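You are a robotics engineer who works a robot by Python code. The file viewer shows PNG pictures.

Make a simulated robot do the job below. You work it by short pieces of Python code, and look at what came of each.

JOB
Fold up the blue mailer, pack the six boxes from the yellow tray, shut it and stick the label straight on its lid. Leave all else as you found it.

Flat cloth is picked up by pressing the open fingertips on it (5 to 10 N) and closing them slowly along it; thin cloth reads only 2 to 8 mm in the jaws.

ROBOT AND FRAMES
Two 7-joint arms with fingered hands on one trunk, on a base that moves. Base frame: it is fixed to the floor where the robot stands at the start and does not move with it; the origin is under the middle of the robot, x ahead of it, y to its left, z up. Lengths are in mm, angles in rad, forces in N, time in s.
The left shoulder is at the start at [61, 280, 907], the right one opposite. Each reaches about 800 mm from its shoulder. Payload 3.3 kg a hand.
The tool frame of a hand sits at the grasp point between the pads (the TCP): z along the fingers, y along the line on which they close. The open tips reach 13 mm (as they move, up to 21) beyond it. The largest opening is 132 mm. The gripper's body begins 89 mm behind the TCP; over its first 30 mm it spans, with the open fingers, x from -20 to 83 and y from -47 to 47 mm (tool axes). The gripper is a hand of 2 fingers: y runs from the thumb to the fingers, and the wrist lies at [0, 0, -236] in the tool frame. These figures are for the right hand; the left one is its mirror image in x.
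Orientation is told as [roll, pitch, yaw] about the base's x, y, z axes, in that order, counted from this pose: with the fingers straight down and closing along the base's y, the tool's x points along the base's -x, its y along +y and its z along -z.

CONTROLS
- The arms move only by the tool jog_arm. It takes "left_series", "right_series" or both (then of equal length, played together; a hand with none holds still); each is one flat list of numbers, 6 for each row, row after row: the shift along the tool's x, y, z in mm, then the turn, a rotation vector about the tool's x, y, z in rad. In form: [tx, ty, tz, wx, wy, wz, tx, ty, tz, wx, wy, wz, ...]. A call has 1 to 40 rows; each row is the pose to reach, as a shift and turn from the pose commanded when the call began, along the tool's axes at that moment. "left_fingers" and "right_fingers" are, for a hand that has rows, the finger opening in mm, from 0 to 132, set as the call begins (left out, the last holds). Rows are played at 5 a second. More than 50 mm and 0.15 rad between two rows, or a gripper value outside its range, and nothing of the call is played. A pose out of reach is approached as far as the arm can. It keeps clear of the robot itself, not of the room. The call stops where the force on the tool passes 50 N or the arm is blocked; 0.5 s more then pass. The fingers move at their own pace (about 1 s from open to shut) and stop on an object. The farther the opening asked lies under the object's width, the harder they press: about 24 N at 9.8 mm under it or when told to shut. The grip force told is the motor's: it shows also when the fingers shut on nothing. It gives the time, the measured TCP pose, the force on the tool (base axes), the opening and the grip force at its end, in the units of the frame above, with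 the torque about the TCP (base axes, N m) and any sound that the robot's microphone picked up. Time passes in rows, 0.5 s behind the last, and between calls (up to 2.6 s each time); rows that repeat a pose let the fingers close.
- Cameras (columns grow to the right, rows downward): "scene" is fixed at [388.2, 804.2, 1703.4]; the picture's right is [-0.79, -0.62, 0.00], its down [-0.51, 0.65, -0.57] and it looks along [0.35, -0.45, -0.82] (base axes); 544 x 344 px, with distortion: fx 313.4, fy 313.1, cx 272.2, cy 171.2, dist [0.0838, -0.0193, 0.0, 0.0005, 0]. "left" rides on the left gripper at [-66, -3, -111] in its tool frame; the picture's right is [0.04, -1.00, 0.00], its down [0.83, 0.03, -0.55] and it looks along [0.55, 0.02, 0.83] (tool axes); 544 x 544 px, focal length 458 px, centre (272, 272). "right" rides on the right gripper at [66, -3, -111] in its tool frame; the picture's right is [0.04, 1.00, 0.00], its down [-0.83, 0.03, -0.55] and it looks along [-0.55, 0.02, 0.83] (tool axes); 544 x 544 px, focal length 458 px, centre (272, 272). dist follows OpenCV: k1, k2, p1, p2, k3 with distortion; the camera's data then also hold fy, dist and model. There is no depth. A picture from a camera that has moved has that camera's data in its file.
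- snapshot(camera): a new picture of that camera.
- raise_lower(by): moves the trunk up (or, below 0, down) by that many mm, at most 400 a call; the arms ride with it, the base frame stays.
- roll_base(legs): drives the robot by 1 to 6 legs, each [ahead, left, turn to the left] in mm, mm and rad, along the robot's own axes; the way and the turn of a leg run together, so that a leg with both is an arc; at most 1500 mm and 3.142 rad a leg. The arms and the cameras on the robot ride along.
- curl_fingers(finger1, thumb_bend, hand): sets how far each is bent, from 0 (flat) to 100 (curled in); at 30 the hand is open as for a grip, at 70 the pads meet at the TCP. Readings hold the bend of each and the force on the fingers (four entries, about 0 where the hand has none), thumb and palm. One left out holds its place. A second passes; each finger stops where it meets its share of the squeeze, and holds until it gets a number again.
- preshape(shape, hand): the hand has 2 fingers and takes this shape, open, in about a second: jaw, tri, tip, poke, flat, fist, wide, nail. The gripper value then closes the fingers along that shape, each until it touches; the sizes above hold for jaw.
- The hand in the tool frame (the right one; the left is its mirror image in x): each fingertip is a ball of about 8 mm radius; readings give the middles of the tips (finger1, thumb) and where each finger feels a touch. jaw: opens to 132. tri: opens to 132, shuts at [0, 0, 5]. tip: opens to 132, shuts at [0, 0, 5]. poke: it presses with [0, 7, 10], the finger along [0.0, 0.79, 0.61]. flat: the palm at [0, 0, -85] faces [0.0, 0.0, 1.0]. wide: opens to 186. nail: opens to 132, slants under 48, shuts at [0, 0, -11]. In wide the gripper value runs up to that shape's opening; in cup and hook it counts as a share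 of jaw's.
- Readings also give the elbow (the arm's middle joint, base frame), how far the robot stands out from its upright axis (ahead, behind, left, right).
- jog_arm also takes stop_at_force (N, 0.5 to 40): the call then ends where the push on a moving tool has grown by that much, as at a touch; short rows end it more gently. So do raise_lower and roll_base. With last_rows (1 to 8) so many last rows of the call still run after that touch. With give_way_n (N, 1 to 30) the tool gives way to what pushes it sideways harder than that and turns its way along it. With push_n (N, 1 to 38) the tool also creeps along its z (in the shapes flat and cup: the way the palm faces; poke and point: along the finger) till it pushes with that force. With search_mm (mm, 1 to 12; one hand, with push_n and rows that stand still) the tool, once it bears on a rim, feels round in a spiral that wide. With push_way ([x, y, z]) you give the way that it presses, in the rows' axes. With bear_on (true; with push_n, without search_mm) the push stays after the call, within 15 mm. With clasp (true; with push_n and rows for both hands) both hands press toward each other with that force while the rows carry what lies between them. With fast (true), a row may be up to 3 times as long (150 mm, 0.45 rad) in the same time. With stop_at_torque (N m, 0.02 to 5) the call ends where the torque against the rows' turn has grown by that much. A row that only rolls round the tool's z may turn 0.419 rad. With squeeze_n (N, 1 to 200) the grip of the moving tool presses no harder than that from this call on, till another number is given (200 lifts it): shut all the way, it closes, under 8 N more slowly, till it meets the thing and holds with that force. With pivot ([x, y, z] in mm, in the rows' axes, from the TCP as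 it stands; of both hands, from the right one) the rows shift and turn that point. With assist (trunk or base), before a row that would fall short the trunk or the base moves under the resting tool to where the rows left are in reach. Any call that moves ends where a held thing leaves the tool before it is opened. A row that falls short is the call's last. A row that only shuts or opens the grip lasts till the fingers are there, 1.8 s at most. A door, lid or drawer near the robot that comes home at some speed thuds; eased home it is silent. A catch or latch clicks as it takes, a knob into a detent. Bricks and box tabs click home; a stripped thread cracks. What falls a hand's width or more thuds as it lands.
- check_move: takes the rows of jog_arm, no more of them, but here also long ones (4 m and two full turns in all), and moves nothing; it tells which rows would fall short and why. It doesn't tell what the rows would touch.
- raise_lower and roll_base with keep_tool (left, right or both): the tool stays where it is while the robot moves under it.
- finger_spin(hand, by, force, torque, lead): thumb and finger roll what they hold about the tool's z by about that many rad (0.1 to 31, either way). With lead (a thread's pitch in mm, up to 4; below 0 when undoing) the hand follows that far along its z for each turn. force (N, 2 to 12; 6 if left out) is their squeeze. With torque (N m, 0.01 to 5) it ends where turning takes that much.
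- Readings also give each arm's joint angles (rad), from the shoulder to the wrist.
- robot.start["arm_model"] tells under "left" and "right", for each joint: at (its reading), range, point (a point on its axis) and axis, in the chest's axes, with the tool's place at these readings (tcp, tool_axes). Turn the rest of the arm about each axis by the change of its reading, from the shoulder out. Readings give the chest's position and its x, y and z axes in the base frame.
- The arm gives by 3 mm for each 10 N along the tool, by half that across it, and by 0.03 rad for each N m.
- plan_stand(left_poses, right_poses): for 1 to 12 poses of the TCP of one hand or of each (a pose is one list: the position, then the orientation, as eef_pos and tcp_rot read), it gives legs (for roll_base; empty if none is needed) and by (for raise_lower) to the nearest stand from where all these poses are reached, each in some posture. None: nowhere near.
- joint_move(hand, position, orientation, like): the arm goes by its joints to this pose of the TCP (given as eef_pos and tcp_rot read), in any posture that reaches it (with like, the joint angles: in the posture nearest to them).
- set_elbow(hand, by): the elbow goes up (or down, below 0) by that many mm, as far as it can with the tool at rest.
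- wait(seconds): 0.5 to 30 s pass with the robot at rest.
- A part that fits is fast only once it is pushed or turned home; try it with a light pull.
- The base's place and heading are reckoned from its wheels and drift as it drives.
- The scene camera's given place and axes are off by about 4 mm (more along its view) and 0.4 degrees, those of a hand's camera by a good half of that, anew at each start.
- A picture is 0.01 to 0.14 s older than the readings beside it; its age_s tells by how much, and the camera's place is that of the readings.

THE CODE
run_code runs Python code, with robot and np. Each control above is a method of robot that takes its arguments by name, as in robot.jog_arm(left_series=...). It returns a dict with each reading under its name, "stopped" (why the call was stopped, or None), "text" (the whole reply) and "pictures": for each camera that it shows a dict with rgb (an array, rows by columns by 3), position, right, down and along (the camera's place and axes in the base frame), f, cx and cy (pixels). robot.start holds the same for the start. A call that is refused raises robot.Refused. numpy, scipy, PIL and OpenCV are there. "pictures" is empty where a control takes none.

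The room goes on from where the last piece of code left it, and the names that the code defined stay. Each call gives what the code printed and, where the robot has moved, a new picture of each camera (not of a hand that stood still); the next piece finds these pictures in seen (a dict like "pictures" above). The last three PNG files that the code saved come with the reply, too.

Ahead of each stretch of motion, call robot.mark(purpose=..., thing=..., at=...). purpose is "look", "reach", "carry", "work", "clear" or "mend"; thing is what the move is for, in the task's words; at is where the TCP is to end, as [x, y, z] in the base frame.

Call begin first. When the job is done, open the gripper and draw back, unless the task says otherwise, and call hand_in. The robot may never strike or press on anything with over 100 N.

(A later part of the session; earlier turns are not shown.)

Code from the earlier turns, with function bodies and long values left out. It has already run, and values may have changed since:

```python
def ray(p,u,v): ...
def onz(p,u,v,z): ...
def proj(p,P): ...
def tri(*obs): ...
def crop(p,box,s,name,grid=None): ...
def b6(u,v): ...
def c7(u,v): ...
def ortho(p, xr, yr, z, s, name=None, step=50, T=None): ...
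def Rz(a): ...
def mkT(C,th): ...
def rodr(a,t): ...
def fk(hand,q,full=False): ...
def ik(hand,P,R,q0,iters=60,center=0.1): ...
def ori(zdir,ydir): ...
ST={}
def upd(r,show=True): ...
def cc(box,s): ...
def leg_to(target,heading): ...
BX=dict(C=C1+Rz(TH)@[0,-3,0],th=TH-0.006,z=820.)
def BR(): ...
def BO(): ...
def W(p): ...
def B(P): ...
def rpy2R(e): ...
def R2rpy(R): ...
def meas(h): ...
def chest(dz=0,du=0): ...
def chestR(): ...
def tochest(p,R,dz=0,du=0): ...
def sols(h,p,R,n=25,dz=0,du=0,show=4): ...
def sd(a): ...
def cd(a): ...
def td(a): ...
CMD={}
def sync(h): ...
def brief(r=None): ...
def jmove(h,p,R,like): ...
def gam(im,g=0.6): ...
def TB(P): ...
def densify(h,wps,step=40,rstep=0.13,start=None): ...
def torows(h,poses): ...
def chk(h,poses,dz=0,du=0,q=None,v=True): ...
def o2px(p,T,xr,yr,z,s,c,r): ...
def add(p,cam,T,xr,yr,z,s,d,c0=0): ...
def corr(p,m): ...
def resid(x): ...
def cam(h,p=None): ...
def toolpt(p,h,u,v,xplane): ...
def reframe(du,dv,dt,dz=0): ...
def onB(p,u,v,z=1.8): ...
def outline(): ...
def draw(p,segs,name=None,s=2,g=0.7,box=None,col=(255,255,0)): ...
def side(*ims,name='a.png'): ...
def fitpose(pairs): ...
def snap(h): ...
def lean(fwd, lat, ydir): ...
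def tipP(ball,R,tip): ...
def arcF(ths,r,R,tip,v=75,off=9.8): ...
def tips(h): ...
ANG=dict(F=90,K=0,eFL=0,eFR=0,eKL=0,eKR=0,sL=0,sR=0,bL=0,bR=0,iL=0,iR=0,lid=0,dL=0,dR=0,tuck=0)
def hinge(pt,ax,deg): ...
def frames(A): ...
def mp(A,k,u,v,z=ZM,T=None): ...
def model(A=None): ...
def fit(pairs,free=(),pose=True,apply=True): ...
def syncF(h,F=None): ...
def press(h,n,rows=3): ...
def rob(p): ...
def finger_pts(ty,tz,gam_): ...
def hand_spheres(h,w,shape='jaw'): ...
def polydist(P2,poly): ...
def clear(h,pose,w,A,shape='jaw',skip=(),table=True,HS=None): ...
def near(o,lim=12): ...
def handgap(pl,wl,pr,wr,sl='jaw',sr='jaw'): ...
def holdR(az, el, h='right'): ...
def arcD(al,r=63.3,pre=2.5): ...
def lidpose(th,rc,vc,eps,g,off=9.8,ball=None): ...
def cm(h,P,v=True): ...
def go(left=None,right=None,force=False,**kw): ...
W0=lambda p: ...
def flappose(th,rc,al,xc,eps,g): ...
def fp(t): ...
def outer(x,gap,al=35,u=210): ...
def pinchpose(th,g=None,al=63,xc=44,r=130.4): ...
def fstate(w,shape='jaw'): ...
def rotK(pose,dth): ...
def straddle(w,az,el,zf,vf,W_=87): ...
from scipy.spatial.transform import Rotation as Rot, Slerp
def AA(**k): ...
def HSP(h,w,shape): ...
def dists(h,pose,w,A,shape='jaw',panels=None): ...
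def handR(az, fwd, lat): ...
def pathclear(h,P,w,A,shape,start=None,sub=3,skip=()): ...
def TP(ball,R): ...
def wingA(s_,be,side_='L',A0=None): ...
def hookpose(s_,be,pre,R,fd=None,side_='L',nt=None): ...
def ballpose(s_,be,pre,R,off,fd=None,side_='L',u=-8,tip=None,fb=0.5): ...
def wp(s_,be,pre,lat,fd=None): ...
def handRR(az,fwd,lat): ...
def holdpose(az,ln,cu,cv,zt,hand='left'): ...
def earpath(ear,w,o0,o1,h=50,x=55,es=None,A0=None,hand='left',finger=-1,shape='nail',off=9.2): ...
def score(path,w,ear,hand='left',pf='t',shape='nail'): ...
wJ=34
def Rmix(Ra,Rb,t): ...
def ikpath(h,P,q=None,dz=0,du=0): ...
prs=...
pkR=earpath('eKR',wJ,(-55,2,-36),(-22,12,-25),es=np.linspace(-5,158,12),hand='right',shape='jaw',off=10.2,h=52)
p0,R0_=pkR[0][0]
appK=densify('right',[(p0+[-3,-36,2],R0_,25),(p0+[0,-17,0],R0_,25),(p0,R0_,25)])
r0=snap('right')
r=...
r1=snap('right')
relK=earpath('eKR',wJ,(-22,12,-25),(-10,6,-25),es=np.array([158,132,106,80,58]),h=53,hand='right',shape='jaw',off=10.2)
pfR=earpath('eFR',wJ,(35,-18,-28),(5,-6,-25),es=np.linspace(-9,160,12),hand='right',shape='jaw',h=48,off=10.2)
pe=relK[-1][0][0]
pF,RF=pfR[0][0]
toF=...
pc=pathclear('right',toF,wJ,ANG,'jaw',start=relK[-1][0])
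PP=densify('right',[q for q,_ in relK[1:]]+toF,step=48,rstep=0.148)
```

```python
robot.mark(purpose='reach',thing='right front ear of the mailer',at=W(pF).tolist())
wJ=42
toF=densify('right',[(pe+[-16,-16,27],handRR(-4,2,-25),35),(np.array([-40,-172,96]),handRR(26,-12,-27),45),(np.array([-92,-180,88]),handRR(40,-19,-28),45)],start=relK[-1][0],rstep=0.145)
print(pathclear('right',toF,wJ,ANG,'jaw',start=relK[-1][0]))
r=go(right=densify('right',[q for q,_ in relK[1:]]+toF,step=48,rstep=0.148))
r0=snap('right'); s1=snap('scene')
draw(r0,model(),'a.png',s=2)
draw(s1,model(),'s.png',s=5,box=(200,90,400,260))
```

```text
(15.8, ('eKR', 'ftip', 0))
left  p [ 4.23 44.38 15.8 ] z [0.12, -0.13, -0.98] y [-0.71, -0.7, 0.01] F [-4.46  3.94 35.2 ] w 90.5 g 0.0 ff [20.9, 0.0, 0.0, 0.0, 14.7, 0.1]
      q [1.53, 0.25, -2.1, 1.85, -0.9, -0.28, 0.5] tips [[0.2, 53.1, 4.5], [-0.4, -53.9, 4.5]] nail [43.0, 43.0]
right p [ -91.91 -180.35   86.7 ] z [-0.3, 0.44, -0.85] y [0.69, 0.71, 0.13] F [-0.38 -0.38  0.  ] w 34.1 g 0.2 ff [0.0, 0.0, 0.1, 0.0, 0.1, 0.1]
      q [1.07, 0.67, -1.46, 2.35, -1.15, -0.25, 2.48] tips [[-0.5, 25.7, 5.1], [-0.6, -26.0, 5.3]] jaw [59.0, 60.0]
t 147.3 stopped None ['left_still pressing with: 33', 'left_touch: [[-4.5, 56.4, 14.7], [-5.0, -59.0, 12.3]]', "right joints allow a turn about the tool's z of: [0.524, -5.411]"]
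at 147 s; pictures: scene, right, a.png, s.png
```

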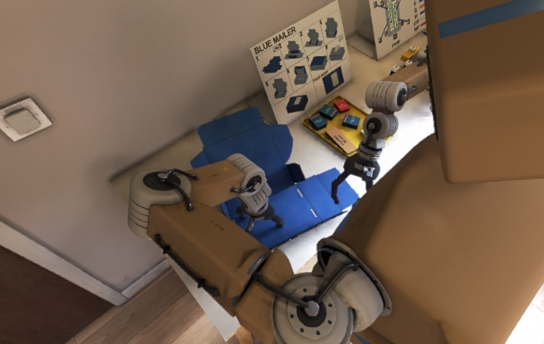

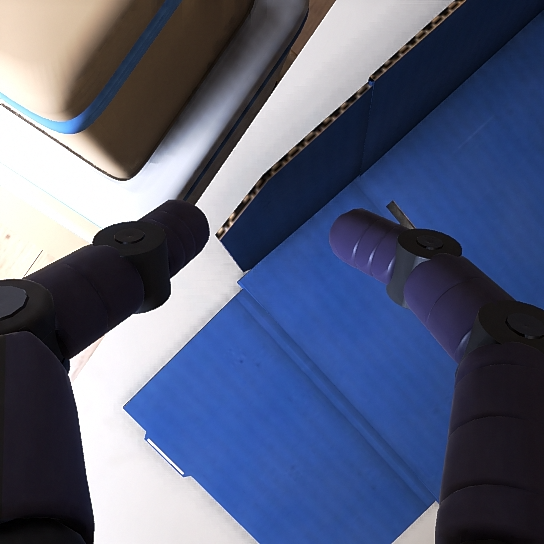

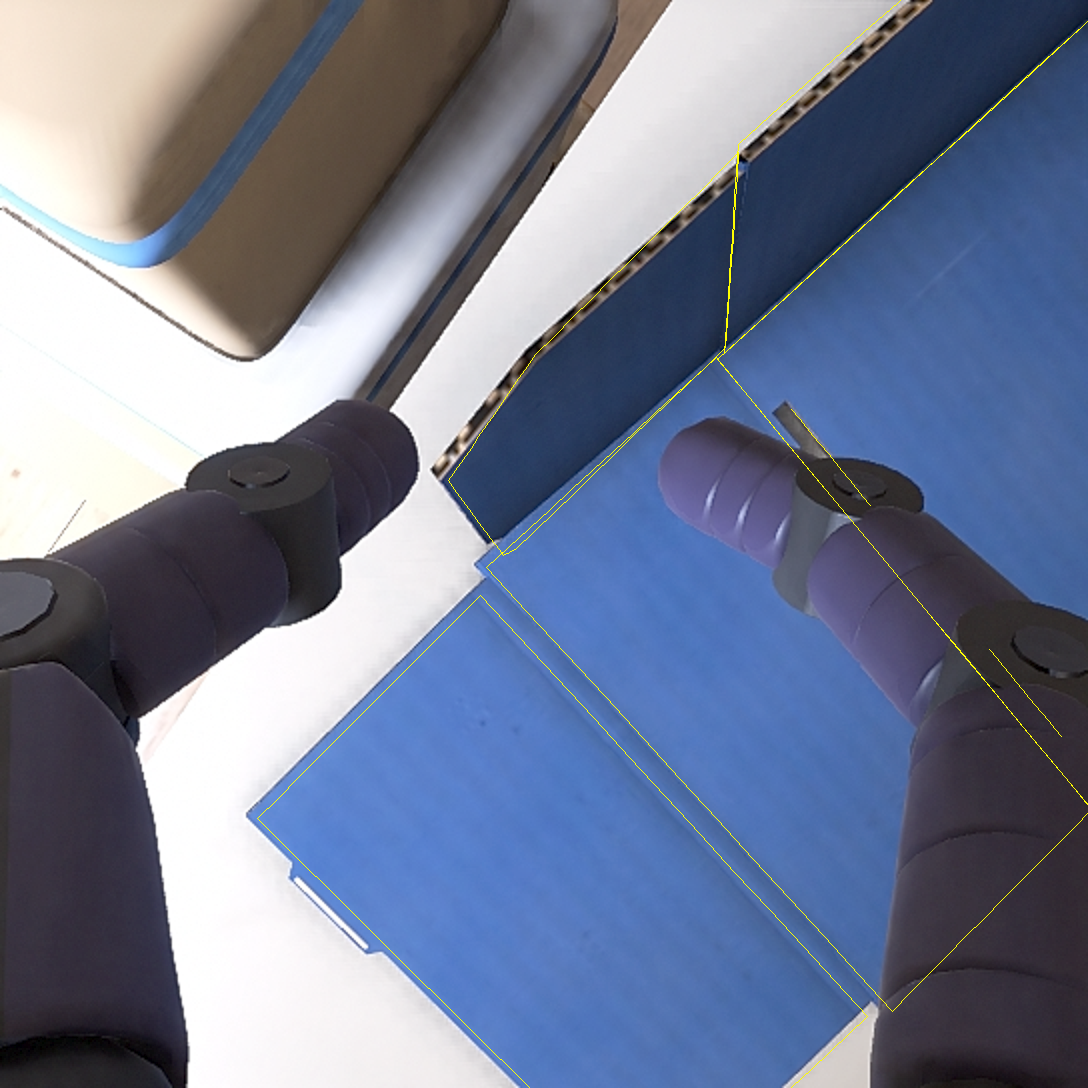

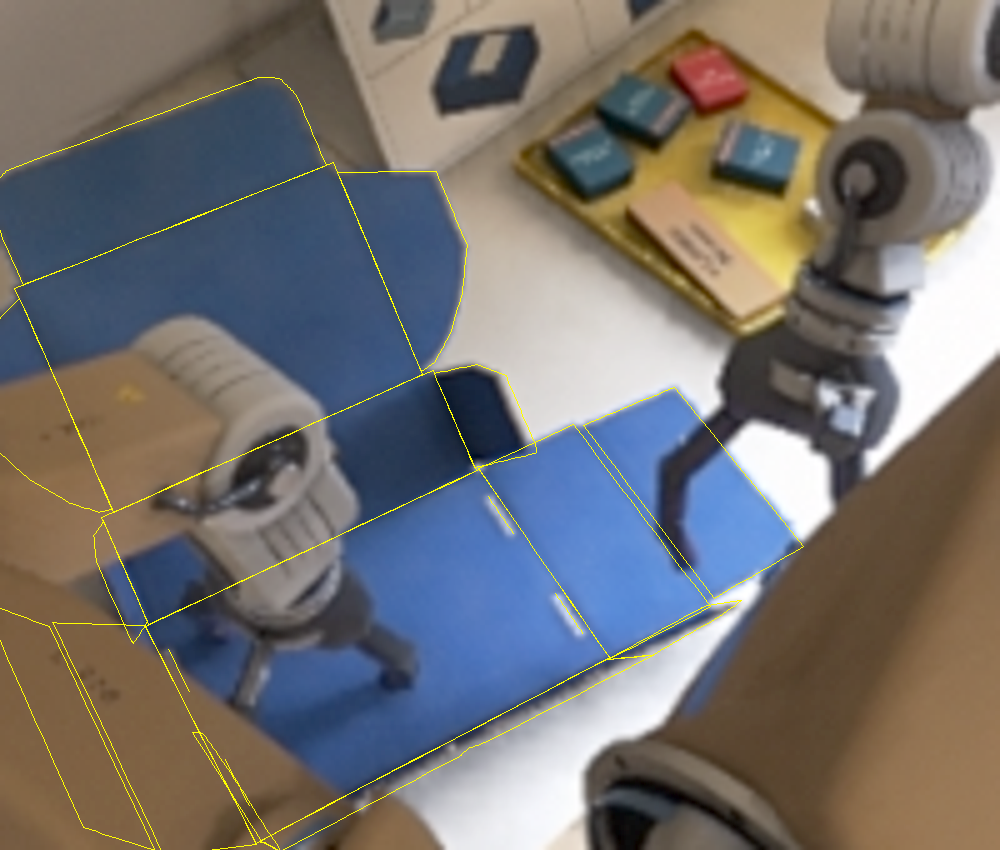

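```python
ANG.update(F=65,eFR=0)
pfR=earpath('eFR',wJ,(40,-18,-28),(5,-6,-25),es=np.linspace(-7,160,12),hand='right',shape='jaw',h=48,off=10.2)
pF,RF=pfR[0][0]
app=densify('right',[(pF+[0,-22,24],RF,25),(pF+[0,-12,6],RF,25),(pF,RF,25)])
pc=pathclear('right',app,wJ,ANG,'jaw'); print(pc,score(pfR,wJ,'eFR','right',shape='jaw'),handgap(meas('left'),90,pfR[-1][0],wJ,'jaw','jaw')); assert pc[0]>5
r=go(right=app,rf=wJ,quiet=True); print(r['stopped'],ST['right_force'])
robot.mark(purpose='work',thing='right front ear of the mailer',at=W(pfR[-1][0][0]).tolist())
if not r['stopped'] and np.linalg.norm(ST['right_force'])<2.5:
    r=go(right=densify('right',[q for q,_ in pfR[1:]],rstep=0.148))
r1=snap('right')
draw(r1,model(pfR[-1][1]),'a.png',s=2)
```

```text
(3.1, ('eFR', 'ttip', 1)) (7.7, ('eFR', 'tmid', 8), 1.0) (18.7, 'fprox', 'ftip')
Traceback (most recent call last):
  File "code103", line 5, in <module>
    pc=pathclear('right',app,wJ,ANG,'jaw'); print(pc,score(pfR,wJ,'eFR','right',shape='jaw'),handgap(meas('left'),90,pfR[-1][0],wJ,'jaw','jaw')); assert pc[0]>5
                                                                                                                                                         ^^^^^^^
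AssertionError
at 147 s; pictures: none, as the robot has not moved
```

```python
app=densify('right',[(pF+[-7,-24,24],RF,25),(pF+[-4,-13,6],RF,25),(pF,RF,25)])
pc=pathclear('right',app,wJ,ANG,'jaw'); print(pc); assert pc[0]>5
r=go(right=app,rf=wJ,quiet=True); print(r['stopped'],ST['right_force'])
robot.mark(purpose='work',thing='right front ear of the mailer',at=W(pfR[-1][0][0]).tolist())
if not r['stopped'] and np.linalg.norm(ST['right_force'])<2.5:
    r=go(right=densify('right',[q for q,_ in pfR[1:]],rstep=0.148))
r1=snap('right')
draw(r1,model(pfR[-1][1]),'a.png',s=2)
```

```text
(5.4, ('eFR', 'tmid', 2))
None [-0.1, -0.5, 0.0]
left  p [ 5.91 44.79 15.7 ] z [0.12, -0.13, -0.98] y [-0.71, -0.71, 0.0] F [-3.88  2.88 34.2 ] w 90.4 g 0.1 ff [19.0, 0.0, 0.0, 0.0, 15.6, 0.1]
      q [1.52, 0.25, -2.1, 1.85, -0.9, -0.28, 0.5] tips [[0.7, 53.7, 4.9], [-0.3, -52.6, 5.1]] nail [42.0, 42.0]
right p [-65.68 -43.54  73.4 ] z [-0.09, 0.42, -0.9] y [0.13, 0.91, 0.4] F [0.64 1.04 0.7 ] w 40.4 g 0.0 ff [0.0, 0.0, 0.1, 0.0, 0.6, 0.0]
      q [1.19, 0.11, -1.57, 1.96, -1.21, -0.48, 2.03] tips [[0.0, 28.8, 4.4], [0.4, -29.2, 5.1]] jaw [57.0, 58.0]
t 151.4 stopped None ['left_still pressing with: 33', 'left_touch: [[-4.6, 57.0, 13.5], [-5.3, -58.6, 12.9]]', 'right_touch: [-, [4.6, -32.3, 13.5]]', "right joints allow a turn about the tool's z of: [1.047, -5.411]"]
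at 151 s; pictures: scene, right, a.png
```

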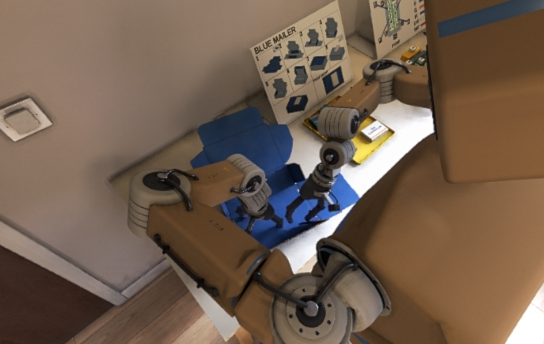

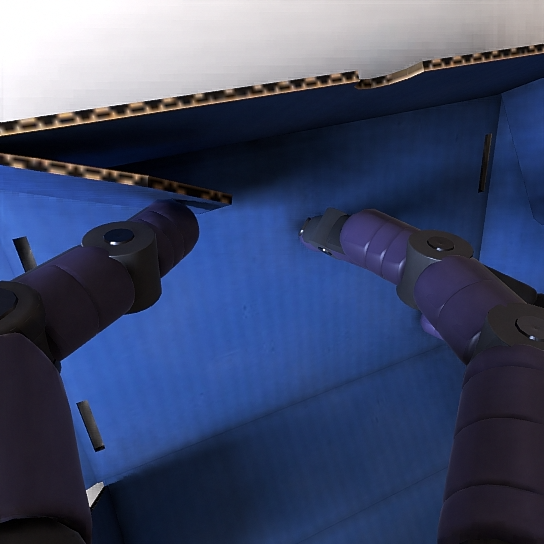

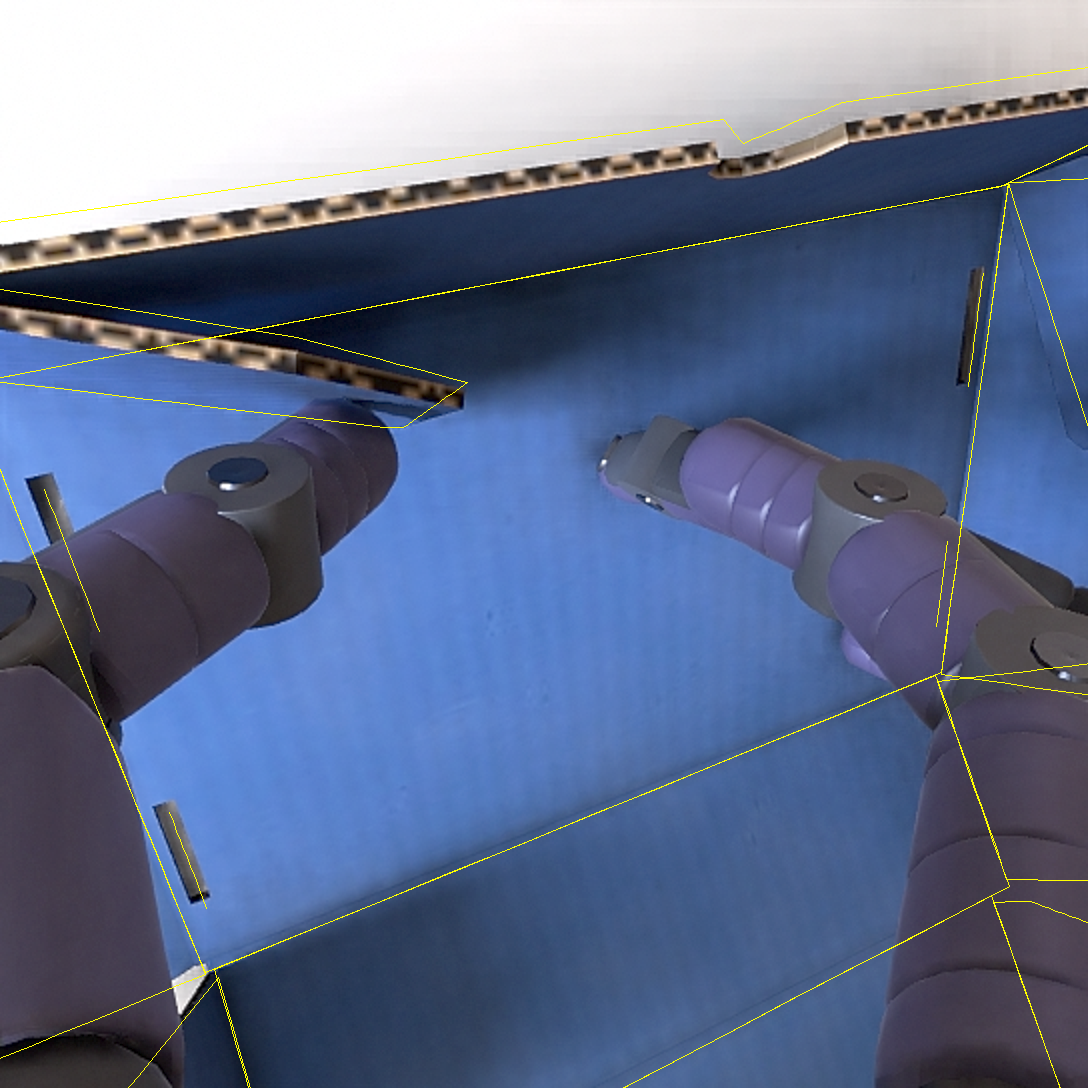

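```python
ANG.update(F=68,eFR=80,K=35,eKR=75)
def Cpt(w,sgn,back=8):
    ty,tz,g=fstate(w,'jaw'); return np.array([0,sgn*(ty+back*sd(g)),tz-back*cd(g)])
def earC(A,ear,x,hh=9.0):
    su=1 if ear[1]=='K' else -1
    htop=69.8-3.2*x/48
    return mp(A,ear,su*(76.7+htop+hh),-(117+x),z=0)
def ETR(tilt,roll,yaw=0,top=True):
    z=np.array([sd(yaw)*cd(tilt),cd(yaw)*cd(tilt),-sd(tilt)])
    R=ori(z,(1 if top else -1,0,0))
    return Rot.from_rotvec(z*np.radians(roll)).as_matrix()@R
for top in (True,False):
  for tilt in (15,22,30):
    R=ETR(tilt,10,top=top); sg=1 if top else -1
    pA=earC(ANG,'eKR',38)-R@Cpt(130,sg)
    R2=ETR(tilt,0,top=top)
    pB=earC(AA(K=87),'eKR',38)-R2@Cpt(58,sg)
    P=densify('right',[(np.array([-40,-130,110]),Rmix(CMD['right'][1],R,0.3)),(pA+[5,-25,25],R),(pA,R),(pB,R2)],rstep=0.15,step=50)
    m,e,Q=ikpath('right',P); print(top,tilt,m,e,len(P),Q[-1],pA,pB,pA+R@Cpt(130,-sg),near(clear('right',(pA,R),130,ANG,'jaw'),25))
```

```text
True 15 0.29 0.0 16 [ 0.2   0.81 -0.95  1.89 -0.37  0.19  2.05] [  48.75 -122.1    85.71] [   2.98 -125.84   78.47] [ -20.76 -121.36   98.2 ] {'eKR': (-0.3, 'fdist'), 'eFR': (15.0, 'tdist'), 'dR': (24.0, 'ftip'), 'K': (24.6, 'ftip')}
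True 22 0.27 0.0 15 [ 0.28  0.83 -1.    1.99 -0.42  0.02  2.14] [  48.75 -120.77   84.94] [   2.98 -125.91   78.25] [ -20.76 -118.52   97.25] {'eKR': (-0.4, 'fdist'), 'eFR': (15.3, 'tdist'), 'dR': (23.3, 'ftip'), 'K': (23.9, 'ftip')}
True 30 0.25 0.0 15 [ 0.37  0.83 -1.02  2.07 -0.53 -0.18  2.26] [  48.75 -119.39   83.87] [   2.98 -126.03   78.01] [ -20.76 -115.45   95.75] {'eKR': (-0.5, 'fdist'), 'eFR': (15.8, 'tdist'), 'dR': (22.6, 'ftip'), 'K': (23.1, 'ftip'), 'lid': (24.8, 'ftip')}
False 15 0.07 0.0 16 [ 0.42  0.88 -1.3   1.9  -0.13  0.21 -1.  ] [  48.75 -122.1    85.71] [   2.98 -125.84   78.47] [ -20.76 -121.36   98.2 ] {'eKR': (-0.3, 'tdist'), 'eFR': (15.0, 'fdist'), 'dR': (24.0, 'ttip'), 'K': (24.6, 'ttip')}
False 22 0.08 0.0 15 [ 0.49  0.9  -1.32  1.99 -0.2   0.03 -0.93] [  48.75 -120.77   84.94] [   2.98 -125.91   78.25] [ -20.76 -118.52   97.25] {'eKR': (-0.4, 'tdist'), 'eFR': (15.3, 'fdist'), 'dR': (23.3, 'ttip'), 'K': (23.9, 'ttip')}
False 30 0.1 0.0 15 [ 0.6   0.89 -1.35  2.08 -0.32 -0.16 -0.82] [  48.75 -119.39   83.87] [   2.98 -126.03   78.01] [ -20.76 -115.45   95.75] {'eKR': (-0.5, 'tdist'), 'eFR': (15.8, 'fdist'), 'dR': (22.6, 'ttip'), 'K': (23.1, 'ttip'), 'lid': (24.8, 'ttip')}
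at 151 s; pictures: none, as the robot has not moved
```

```python
relF=earpath('eFR',wJ,(5,-6,-25),(14,-6,-32),es=np.array([160,133,106,80,56]),h=52,hand='right',shape='jaw',off=10.2)
P1=[q for q,_ in relF[1:]]
pe,Re=P1[-1]
RE=ETR(17,10)
pre=earC(ANG,'eKR',38,hh=21)-RE@Cpt(130,1)+[0,-26,6]
Pm=(pe+[10,-28,30],Rmix(Re,RE,0.16))
PA=densify('right',P1+[Pm],step=48,rstep=0.148)
PB=densify('right',[(np.array([5,-175,112]),Rmix(Re,RE,0.6),45),(pre,RE,40)],start=Pm,rstep=0.148)
print(len(PA),len(PB),pathclear('right',PA[4:],wJ,ANG,'jaw',start=PA[3]),pathclear('right',PB,130,ANG,'jaw',start=Pm),min(handgap(meas('left'),90,q,130,'jaw','jaw')[0] for q in [Pm]+PB))
print(cm('right',PA+PB))
```

```text
6 10 (14.7, ('eFR', 'ftip', 0)) (19.7, ('eKR', 'ftip', 8)) 121.7
check right : every row is in reach
True
at 151 s; pictures: scene
```

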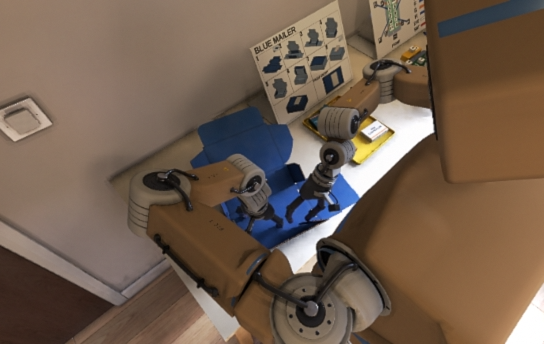

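```python
robot.mark(purpose='clear',thing='right front ear of the mailer',at=W(Pm[0]).tolist())
r=go(right=PA,quiet=True); print(r['stopped'])
robot.mark(purpose='reach',thing='top edges of the right ears (to stand the front and back walls up)',at=W(pre).tolist())
r=go(right=PB,rf=130)
r0=snap('right'); s1=snap('scene')
draw(r0,model(),'a.png',s=2)
draw(s1,model(),'s.png',s=5,box=(200,90,400,260))
```

```text
None
left  p [ 5.09 44.65 16.3 ] z [0.12, -0.13, -0.98] y [-0.71, -0.71, 0.01] F [-1.75  5.24 33.9 ] w 90.4 g 0.0 ff [21.1, 0.1, 0.0, 0.0, 12.7, 0.0]
      q [1.52, 0.25, -2.1, 1.85, -0.9, -0.28, 0.5] tips [[-0.5, 52.7, 4.9], [0.2, -53.4, 5.4]] nail [43.0, 43.0]
right p [  58.49 -147.14   99.  ] z [-0.0, 0.96, -0.29] y [0.99, -0.05, -0.16] F [-0.18 -0.08  0.3 ] w 128.7 g 0.0 ff [0.0, 0.0, 0.0, 0.0, 0.0, 0.0]
      q [0.56, 0.95, -1.27, 1.86, -0.22, 0.28, 2.44] tips [[0.3, 72.8, 5.2], [0.1, -72.7, 3.9]] jaw [31.0, 31.0]
t 156.3 stopped None ['left_still pressing with: 33', 'left_touch: [[-5.1, 55.8, 13.3], [-4.9, -58.9, 13.6]]', "right joints allow a turn about the tool's z of: [0.524, -5.585]"]
at 156 s; pictures: scene, right, a.png, s.png
```

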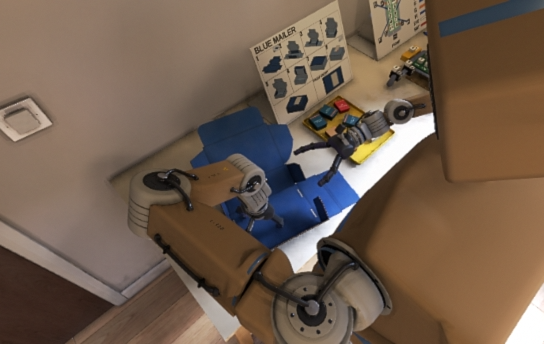

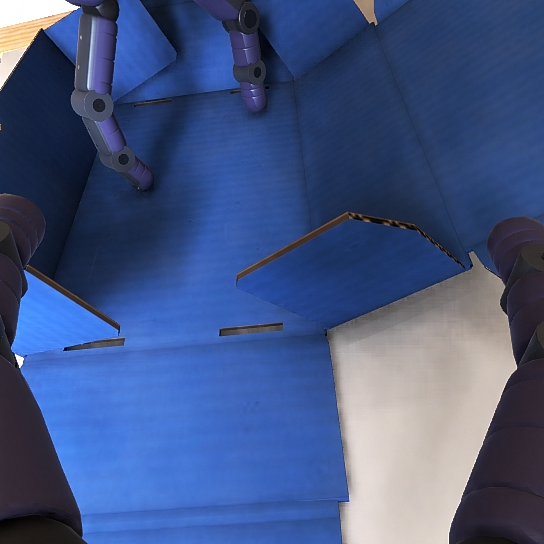

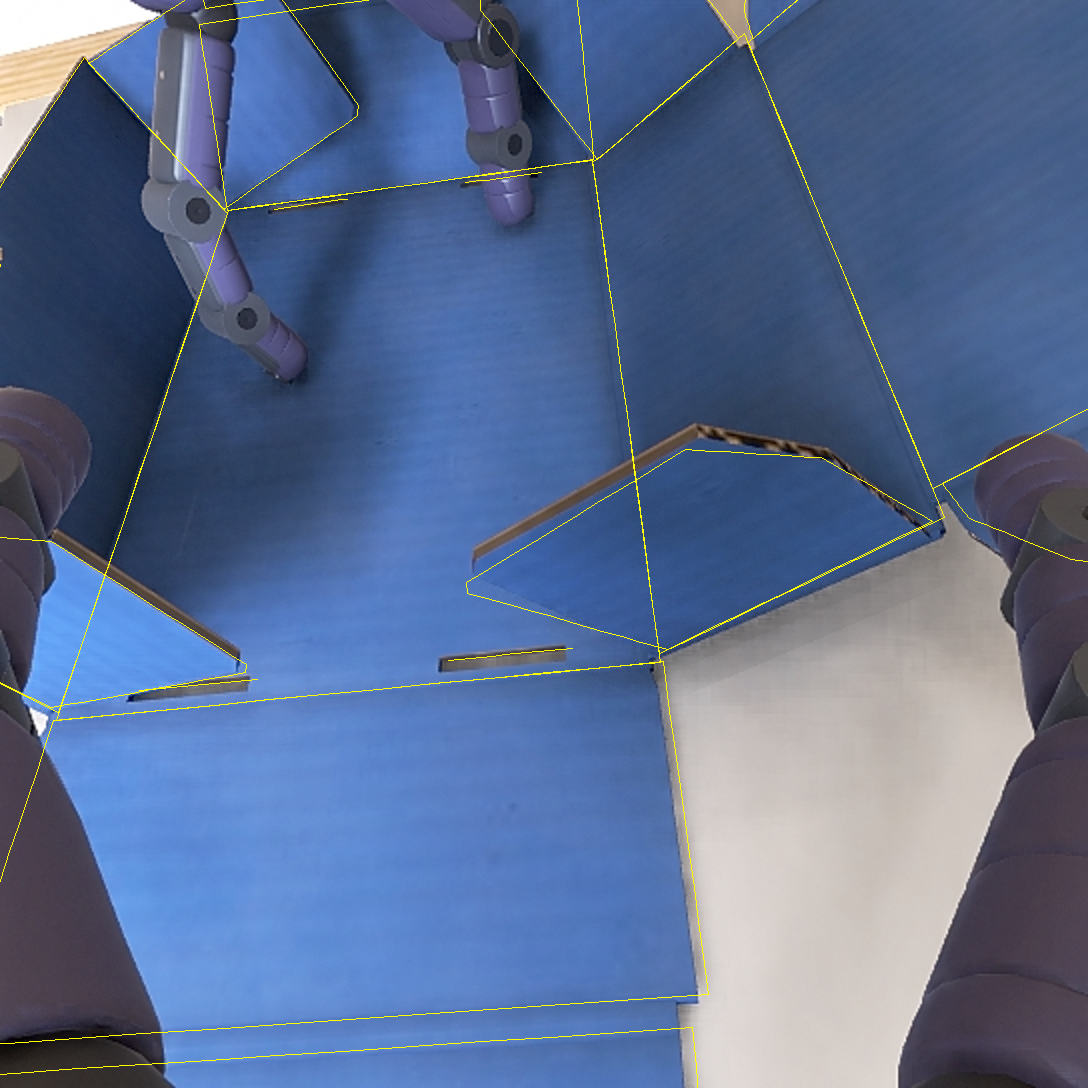

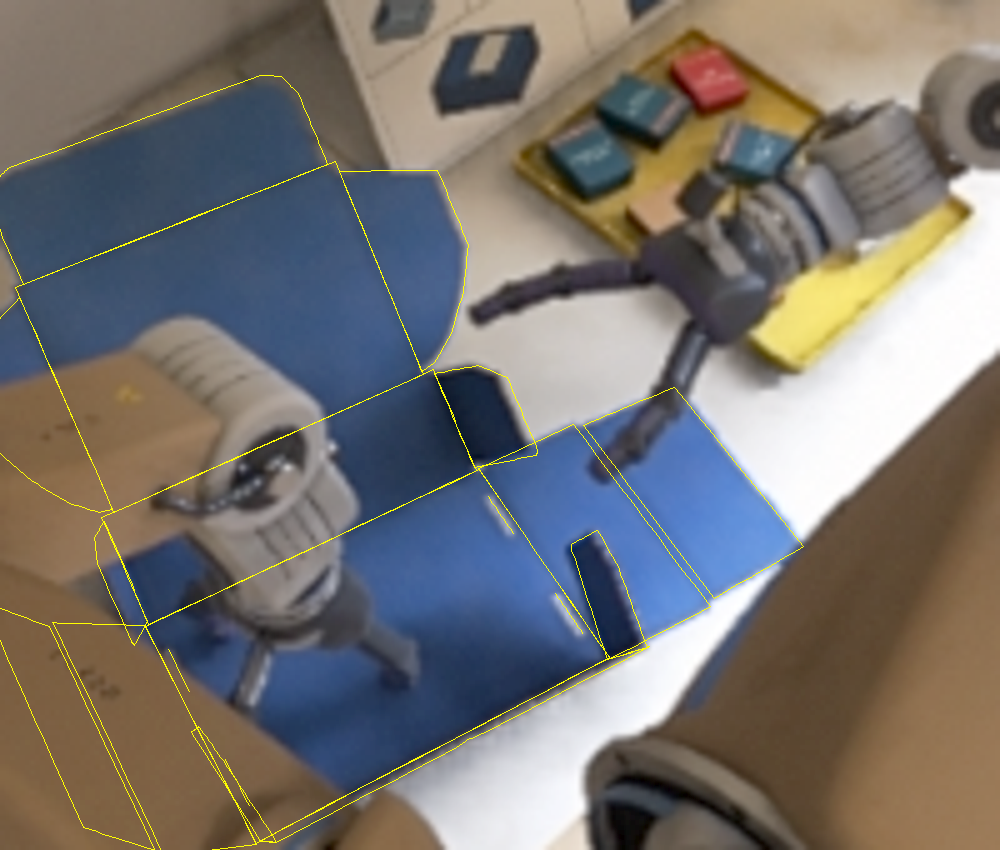

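```python
def px2(l): return [(c,(p[0]/2,p[1]/2),m) for c,p,m in l]
prs=px2([(r0,(440,664),('base',24.5,-113.8)),(r0,(566,654),('base',55.7,-113.8)),(r0,(130,696),('base',-55.7,-113.8)),(r0,(249,683),('base',-24.5,-113.8)),(r0,(654,662),('base',76.7,-119.6)),(r0,(699,1001),('sR',77.3,-193.7)),
(r0,(698,430),('eKR',130.9,-189.2,0)),(r0,(830,452),('eKR',143.3,-164.9,0)),(r0,(474,556),('eKR',82,-189.2,0)),(r0,(942,530),('eKR',146.5,-117,0)),
(r0,(238,655),('eFR',-82,-189.2,0)),(r0,(53,534),('eFR',-130.9,-189.2,0)),(r0,(594,159),('base',76.7,119.6)),(r0,(228,210),('base',-76.7,119.6)),(r0,(86,60),('F',-148.7,117.3)),(r0,(745,42),('K',148.9,117.3))])
fit(prs,free=('K','eKR','F','eFR'),pose=True,apply=False)
fit(prs,free=('K','eKR','F','eFR'),pose=True,apply=True); sync('right')
draw(r0,model(),'a.png',s=2)
print(ANG)
```

```text
shift [-1.  -0.4] turn deg -0.19 {'K': 32.0, 'eKR': 79.2, 'F': 68.2, 'eFR': 82.7} res [1.3, 0.1, 0.4, -0.8, 2.5, -1.2, 1.8, -0.3, 0.2, 1.3, 0.5, -1.2, 0.2, -0.6, 0.4, 0.4, -2.0, 0.4, -3.4, 3.5, 2.6, 0.9, -1.1, -0.7, -1.7, 0.8, -0.7, 0.1, -1.8, -1.6, 1.4, 0.3]
shift [-1.  -0.4] turn deg -0.19 {'K': 32.0, 'eKR': 79.2, 'F': 68.2, 'eFR': 82.7} res [1.3, 0.1, 0.4, -0.8, 2.5, -1.2, 1.8, -0.3, 0.2, 1.3, 0.5, -1.2, 0.2, -0.6, 0.4, 0.4, -2.0, 0.4, -3.4, 3.5, 2.6, 0.9, -1.1, -0.7, -1.7, 0.8, -0.7, 0.1, -1.8, -1.6, 1.4, 0.3]
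{'F': 68.2233145112631, 'K': 32.00329535357841, 'eFL': 82, 'eFR': 82.65611930977045, 'eKL': 74, 'eKR': 79.22510033934311, 'sL': 46, 'sR': 0, 'bL': 10, 'bR': 0, 'iL': 10, 'iR': 0, 'lid': 1, 'dL': 34, 'dR': 0, 'tuck': 0}
at 156 s; pictures: a.png
```

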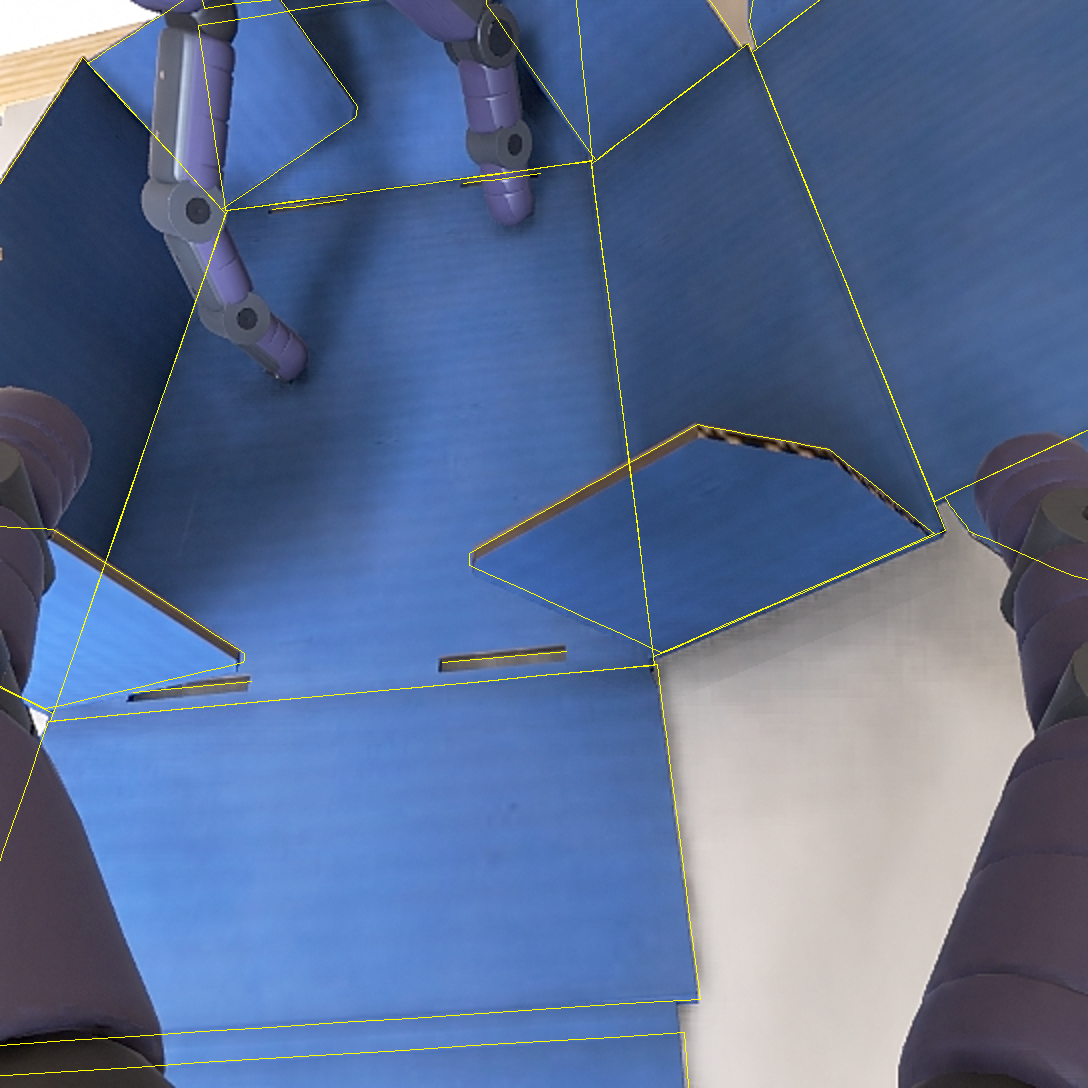

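```python
def farpose(K,x,hh,roll,w=130,tilt=17,dv=0):
    R=ETR(tilt,roll); return (earC(AA(K=K),'eKR',x,hh)+[0,dv,0]-R@Cpt(w,1),R)
app=[farpose(32,43,16,10,dv=-10),farpose(32,41.5,12,10)]
arc=[farpose(K,41-5*(K-32)/38,hh,ro) for K,hh,ro in ((32,8.5,10),(36,7.5,9.6),(41,7.3,9.2),(47,7.3,8.5),(53,7.3,7.5),(59,7.3,6.2),(65,7.5,4.8),(70,7.6,3.6))]
for q,K in zip(app+arc,(32,32,32,36,41,47,53,59,65,70)): print(q[0],near(clear('right',q,130,AA(K=K),'jaw'),20))
robot.mark(purpose='work',thing='back wall of the mailer (by its right ear)',at=W(arc[-1][0]).tolist())
r=go(right=app+arc)
r0=snap('right'); s1=snap('scene')
draw(r0,model(AA(K=70)),'a.png',s=2)
draw(s1,model(AA(K=70)),'s.png',s=5,box=(200,90,400,260))
```

```text
[  55.23 -129.93   91.51] {'eKR': (8.3, 'ftip'), 'eFR': (19.3, 'ttip')}
[  52.7  -119.65   88.19] {'eKR': (2.7, 'fdist'), 'eFR': (18.2, 'tdist')}
[  50.02 -119.55   85.94] {'eKR': (-0.8, 'fdist'), 'eFR': (15.2, 'tdist')}
[  44.19 -119.6    87.3 ] {'eKR': (-1.8, 'fdist'), 'eFR': (14.0, 'tdist')}
[  37.67 -119.62   89.19] {'eKR': (-2.1, 'fdist'), 'eFR': (14.4, 'tdist')}
[  29.79 -119.72   90.66] {'eKR': (-2.2, 'fdist'), 'eFR': (13.9, 'tdist')}
[  21.73 -119.93   91.02] {'eKR': (-2.3, 'fdist'), 'eFR': (11.9, 'tdist')}
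[  13.57 -120.24   90.26] {'eKR': (-2.3, 'fdist'), 'eFR': (8.6, 'tdist')}
[   5.52 -120.6    88.8 ] {'eKR': (-2.2, 'fdist'), 'eFR': (7.0, 'tdist')}
[  -1.16 -120.91   86.92] {'eKR': (-2.1, 'fdist'), 'eFR': (5.8, 'tdist')}
left  p [ 6.03 45.02 16.1 ] z [0.12, -0.13, -0.98] y [-0.71, -0.71, 0.0] F [-2.76  4.03 33.  ] w 89.6 g 0.0 ff [20.0, 0.0, 0.0, 0.0, 13.2, 0.0]
      q [1.52, 0.25, -2.1, 1.85, -0.9, -0.28, 0.5] tips [[-0.5, 52.7, 4.9], [0.2, -53.4, 5.4]] nail [43.0, 43.0]
right p [  -1.55 -121.66   87.5 ] z [-0.0, 0.96, -0.29] y [1.0, -0.01, -0.06] F [ 1.   -0.54  2.3 ] w 128.2 g 0.0 ff [2.4, 0.0, 0.0, 0.0, 0.1, 0.1]
      q [0.44, 0.9, -1.32, 1.99, -0.13, 0.11, 2.22] tips [[0.3, 72.8, 5.2], [0.1, -72.7, 3.9]] jaw [31.0, 31.0]
t 158.8 stopped None ['left_still pressing with: 33', 'left_touch: [[-4.7, 55.8, 13.3], [-4.8, -59.3, 13.3]]', 'right_touch: [[-5.4, 71.3, 0.5], -]', "right joints allow a turn about the tool's z of: [0.873, -5.411]"]
at 159 s; pictures: scene, right, a.png, s.png
```

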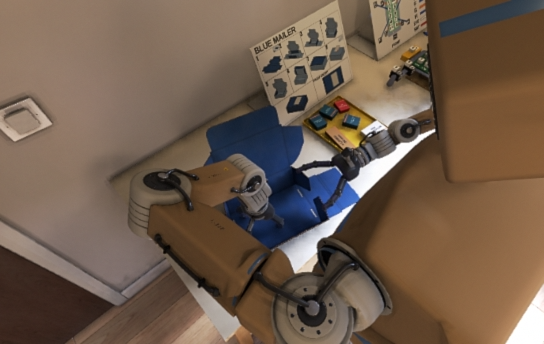

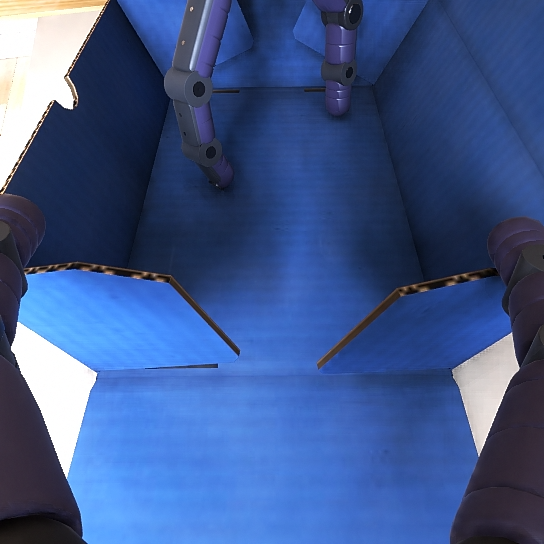

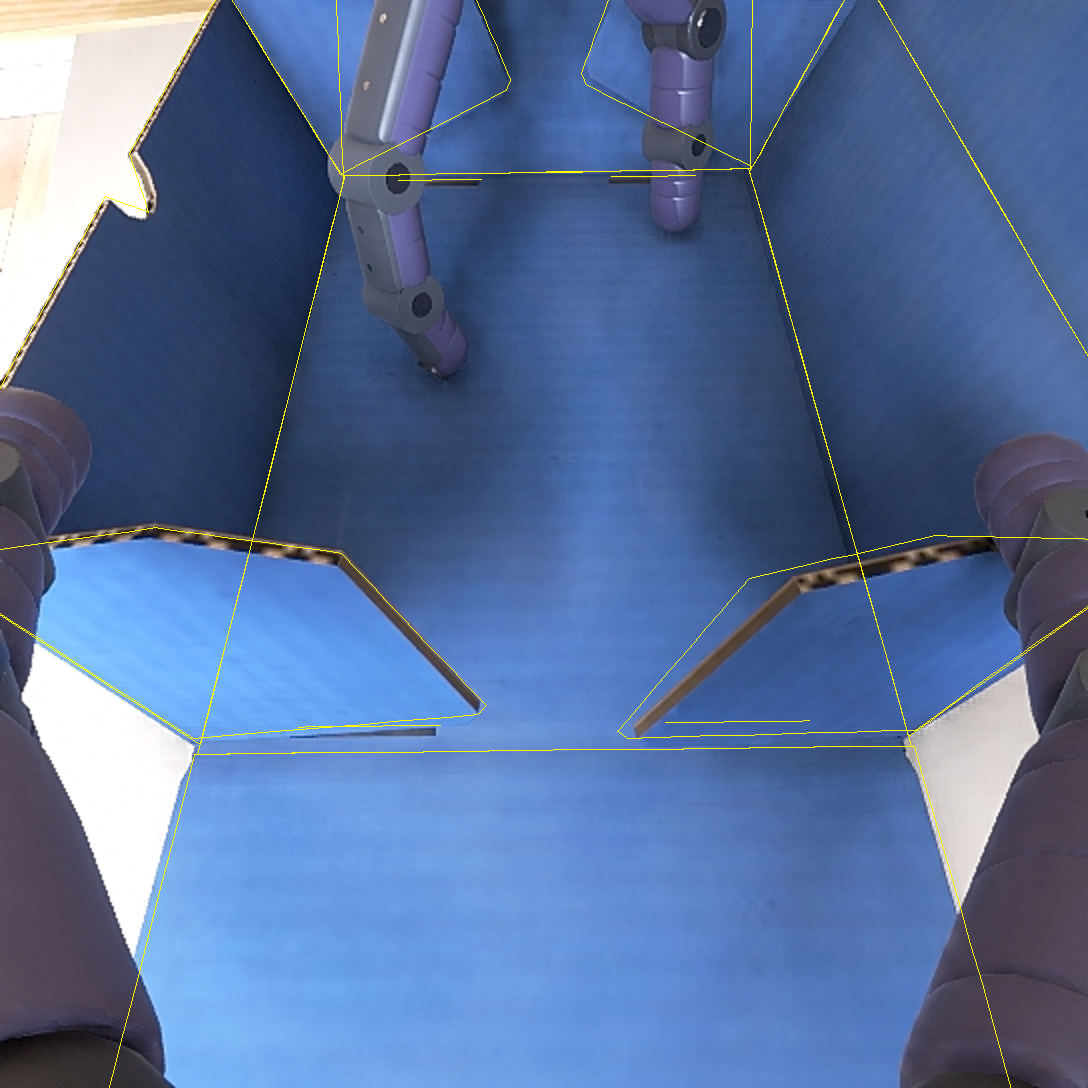

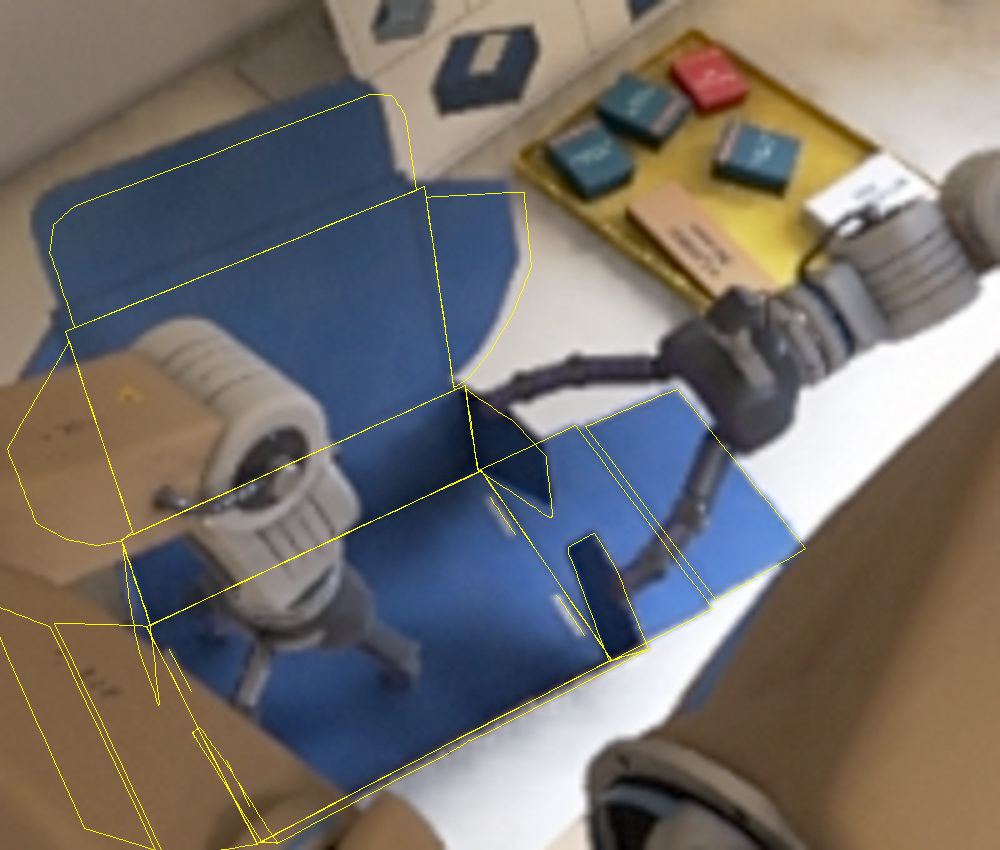

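```python
prs=px2([(r0,(435,732),('base',-24.5,-113.8)),(r0,(904,746),('base',76.7,-119.6)),(r0,(195,750),('base',-76.7,-119.6)),
(r0,(797,582),('eKR',130.9,-189.2,0)),(r0,(636,732),('eKR',82,-189.2,0)),
(r0,(480,708),('eFR',-82,-189.2,0)),(r0,(339,556),('eFR',-130.9,-189.2,0)),(r0,(155,531),('eFR',-143.3,-164.9,0)),(r0,(748,171),('base',76.7,119.6)),(r0,(342,178),('base',-76.7,119.6)),(r0,(480,182),('base',-24.5,113.8)),(r0,(610,181),('base',24.5,113.8))])
ANG['K']=64
fit(prs,free=('K','eKR','F','eFR'),pose=True,apply=False)
fit(prs,free=('K','eKR','F','eFR'),pose=False,apply=True)
def inpanel(A,k,P):
    T=frames(A); o=mp(A,k,0,0,z=0,T=T); return (np.array(P)-o)@T[k][:3,:3]
p,R=meas('right')
for nm,ear,loc in (('touch','eKR',np.array(ST['right_touch'][0])),('farC','eKR',Cpt(128.5,1,5)),('nearC','eFR',Cpt(128.5,-1,5))):
    q=inpanel(ANG,ear,p+R@loc); print(nm,'h',round(abs(q[0])-76.7,1),'x',round(-q[1]-117,1),'n',round(q[2],1),p+R@loc)
draw(r0,model(),'a.png',s=2)
```

```text
shift [-0.7 -0.2] turn deg -0.14 {'K': 65.3, 'eKR': 77.5, 'F': 68.8, 'eFR': 83.3} res [0.6, -2.4, 1.4, 0.6, -1.3, 1.9, 0.8, -0.5, -2.2, 0.8, 1.0, 0.3, 0.3, -0.0, -0.7, -0.2, -0.4, -1.1, 0.6, -1.4, -0.2, -0.4, 0.0, -1.0]
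shift [0. 0.] turn deg 0.00 {'K': 66.0, 'eKR': 77.7, 'F': 68.2, 'eFR': 82.9} res [2.9, -2.6, 3.6, -0.2, 1.1, 2.0, 0.3, -0.7, -0.7, 0.8, 2.5, 0.2, 0.1, -0.1, -1.0, 0.1, 0.2, -1.3, 1.2, -1.4, 0.5, -0.5, 0.7, -1.1]
touch h 67.7 x 38.7 n 2.4 [  69.32 -123.78   78.26]
farC h 72.5 x 40.5 n 4.2 [  69.37 -122.46   83.51]
nearC h 82.4 x 37.7 n 2.2 [ -72.47 -120.42   91.36]
at 159 s; pictures: a.png
```

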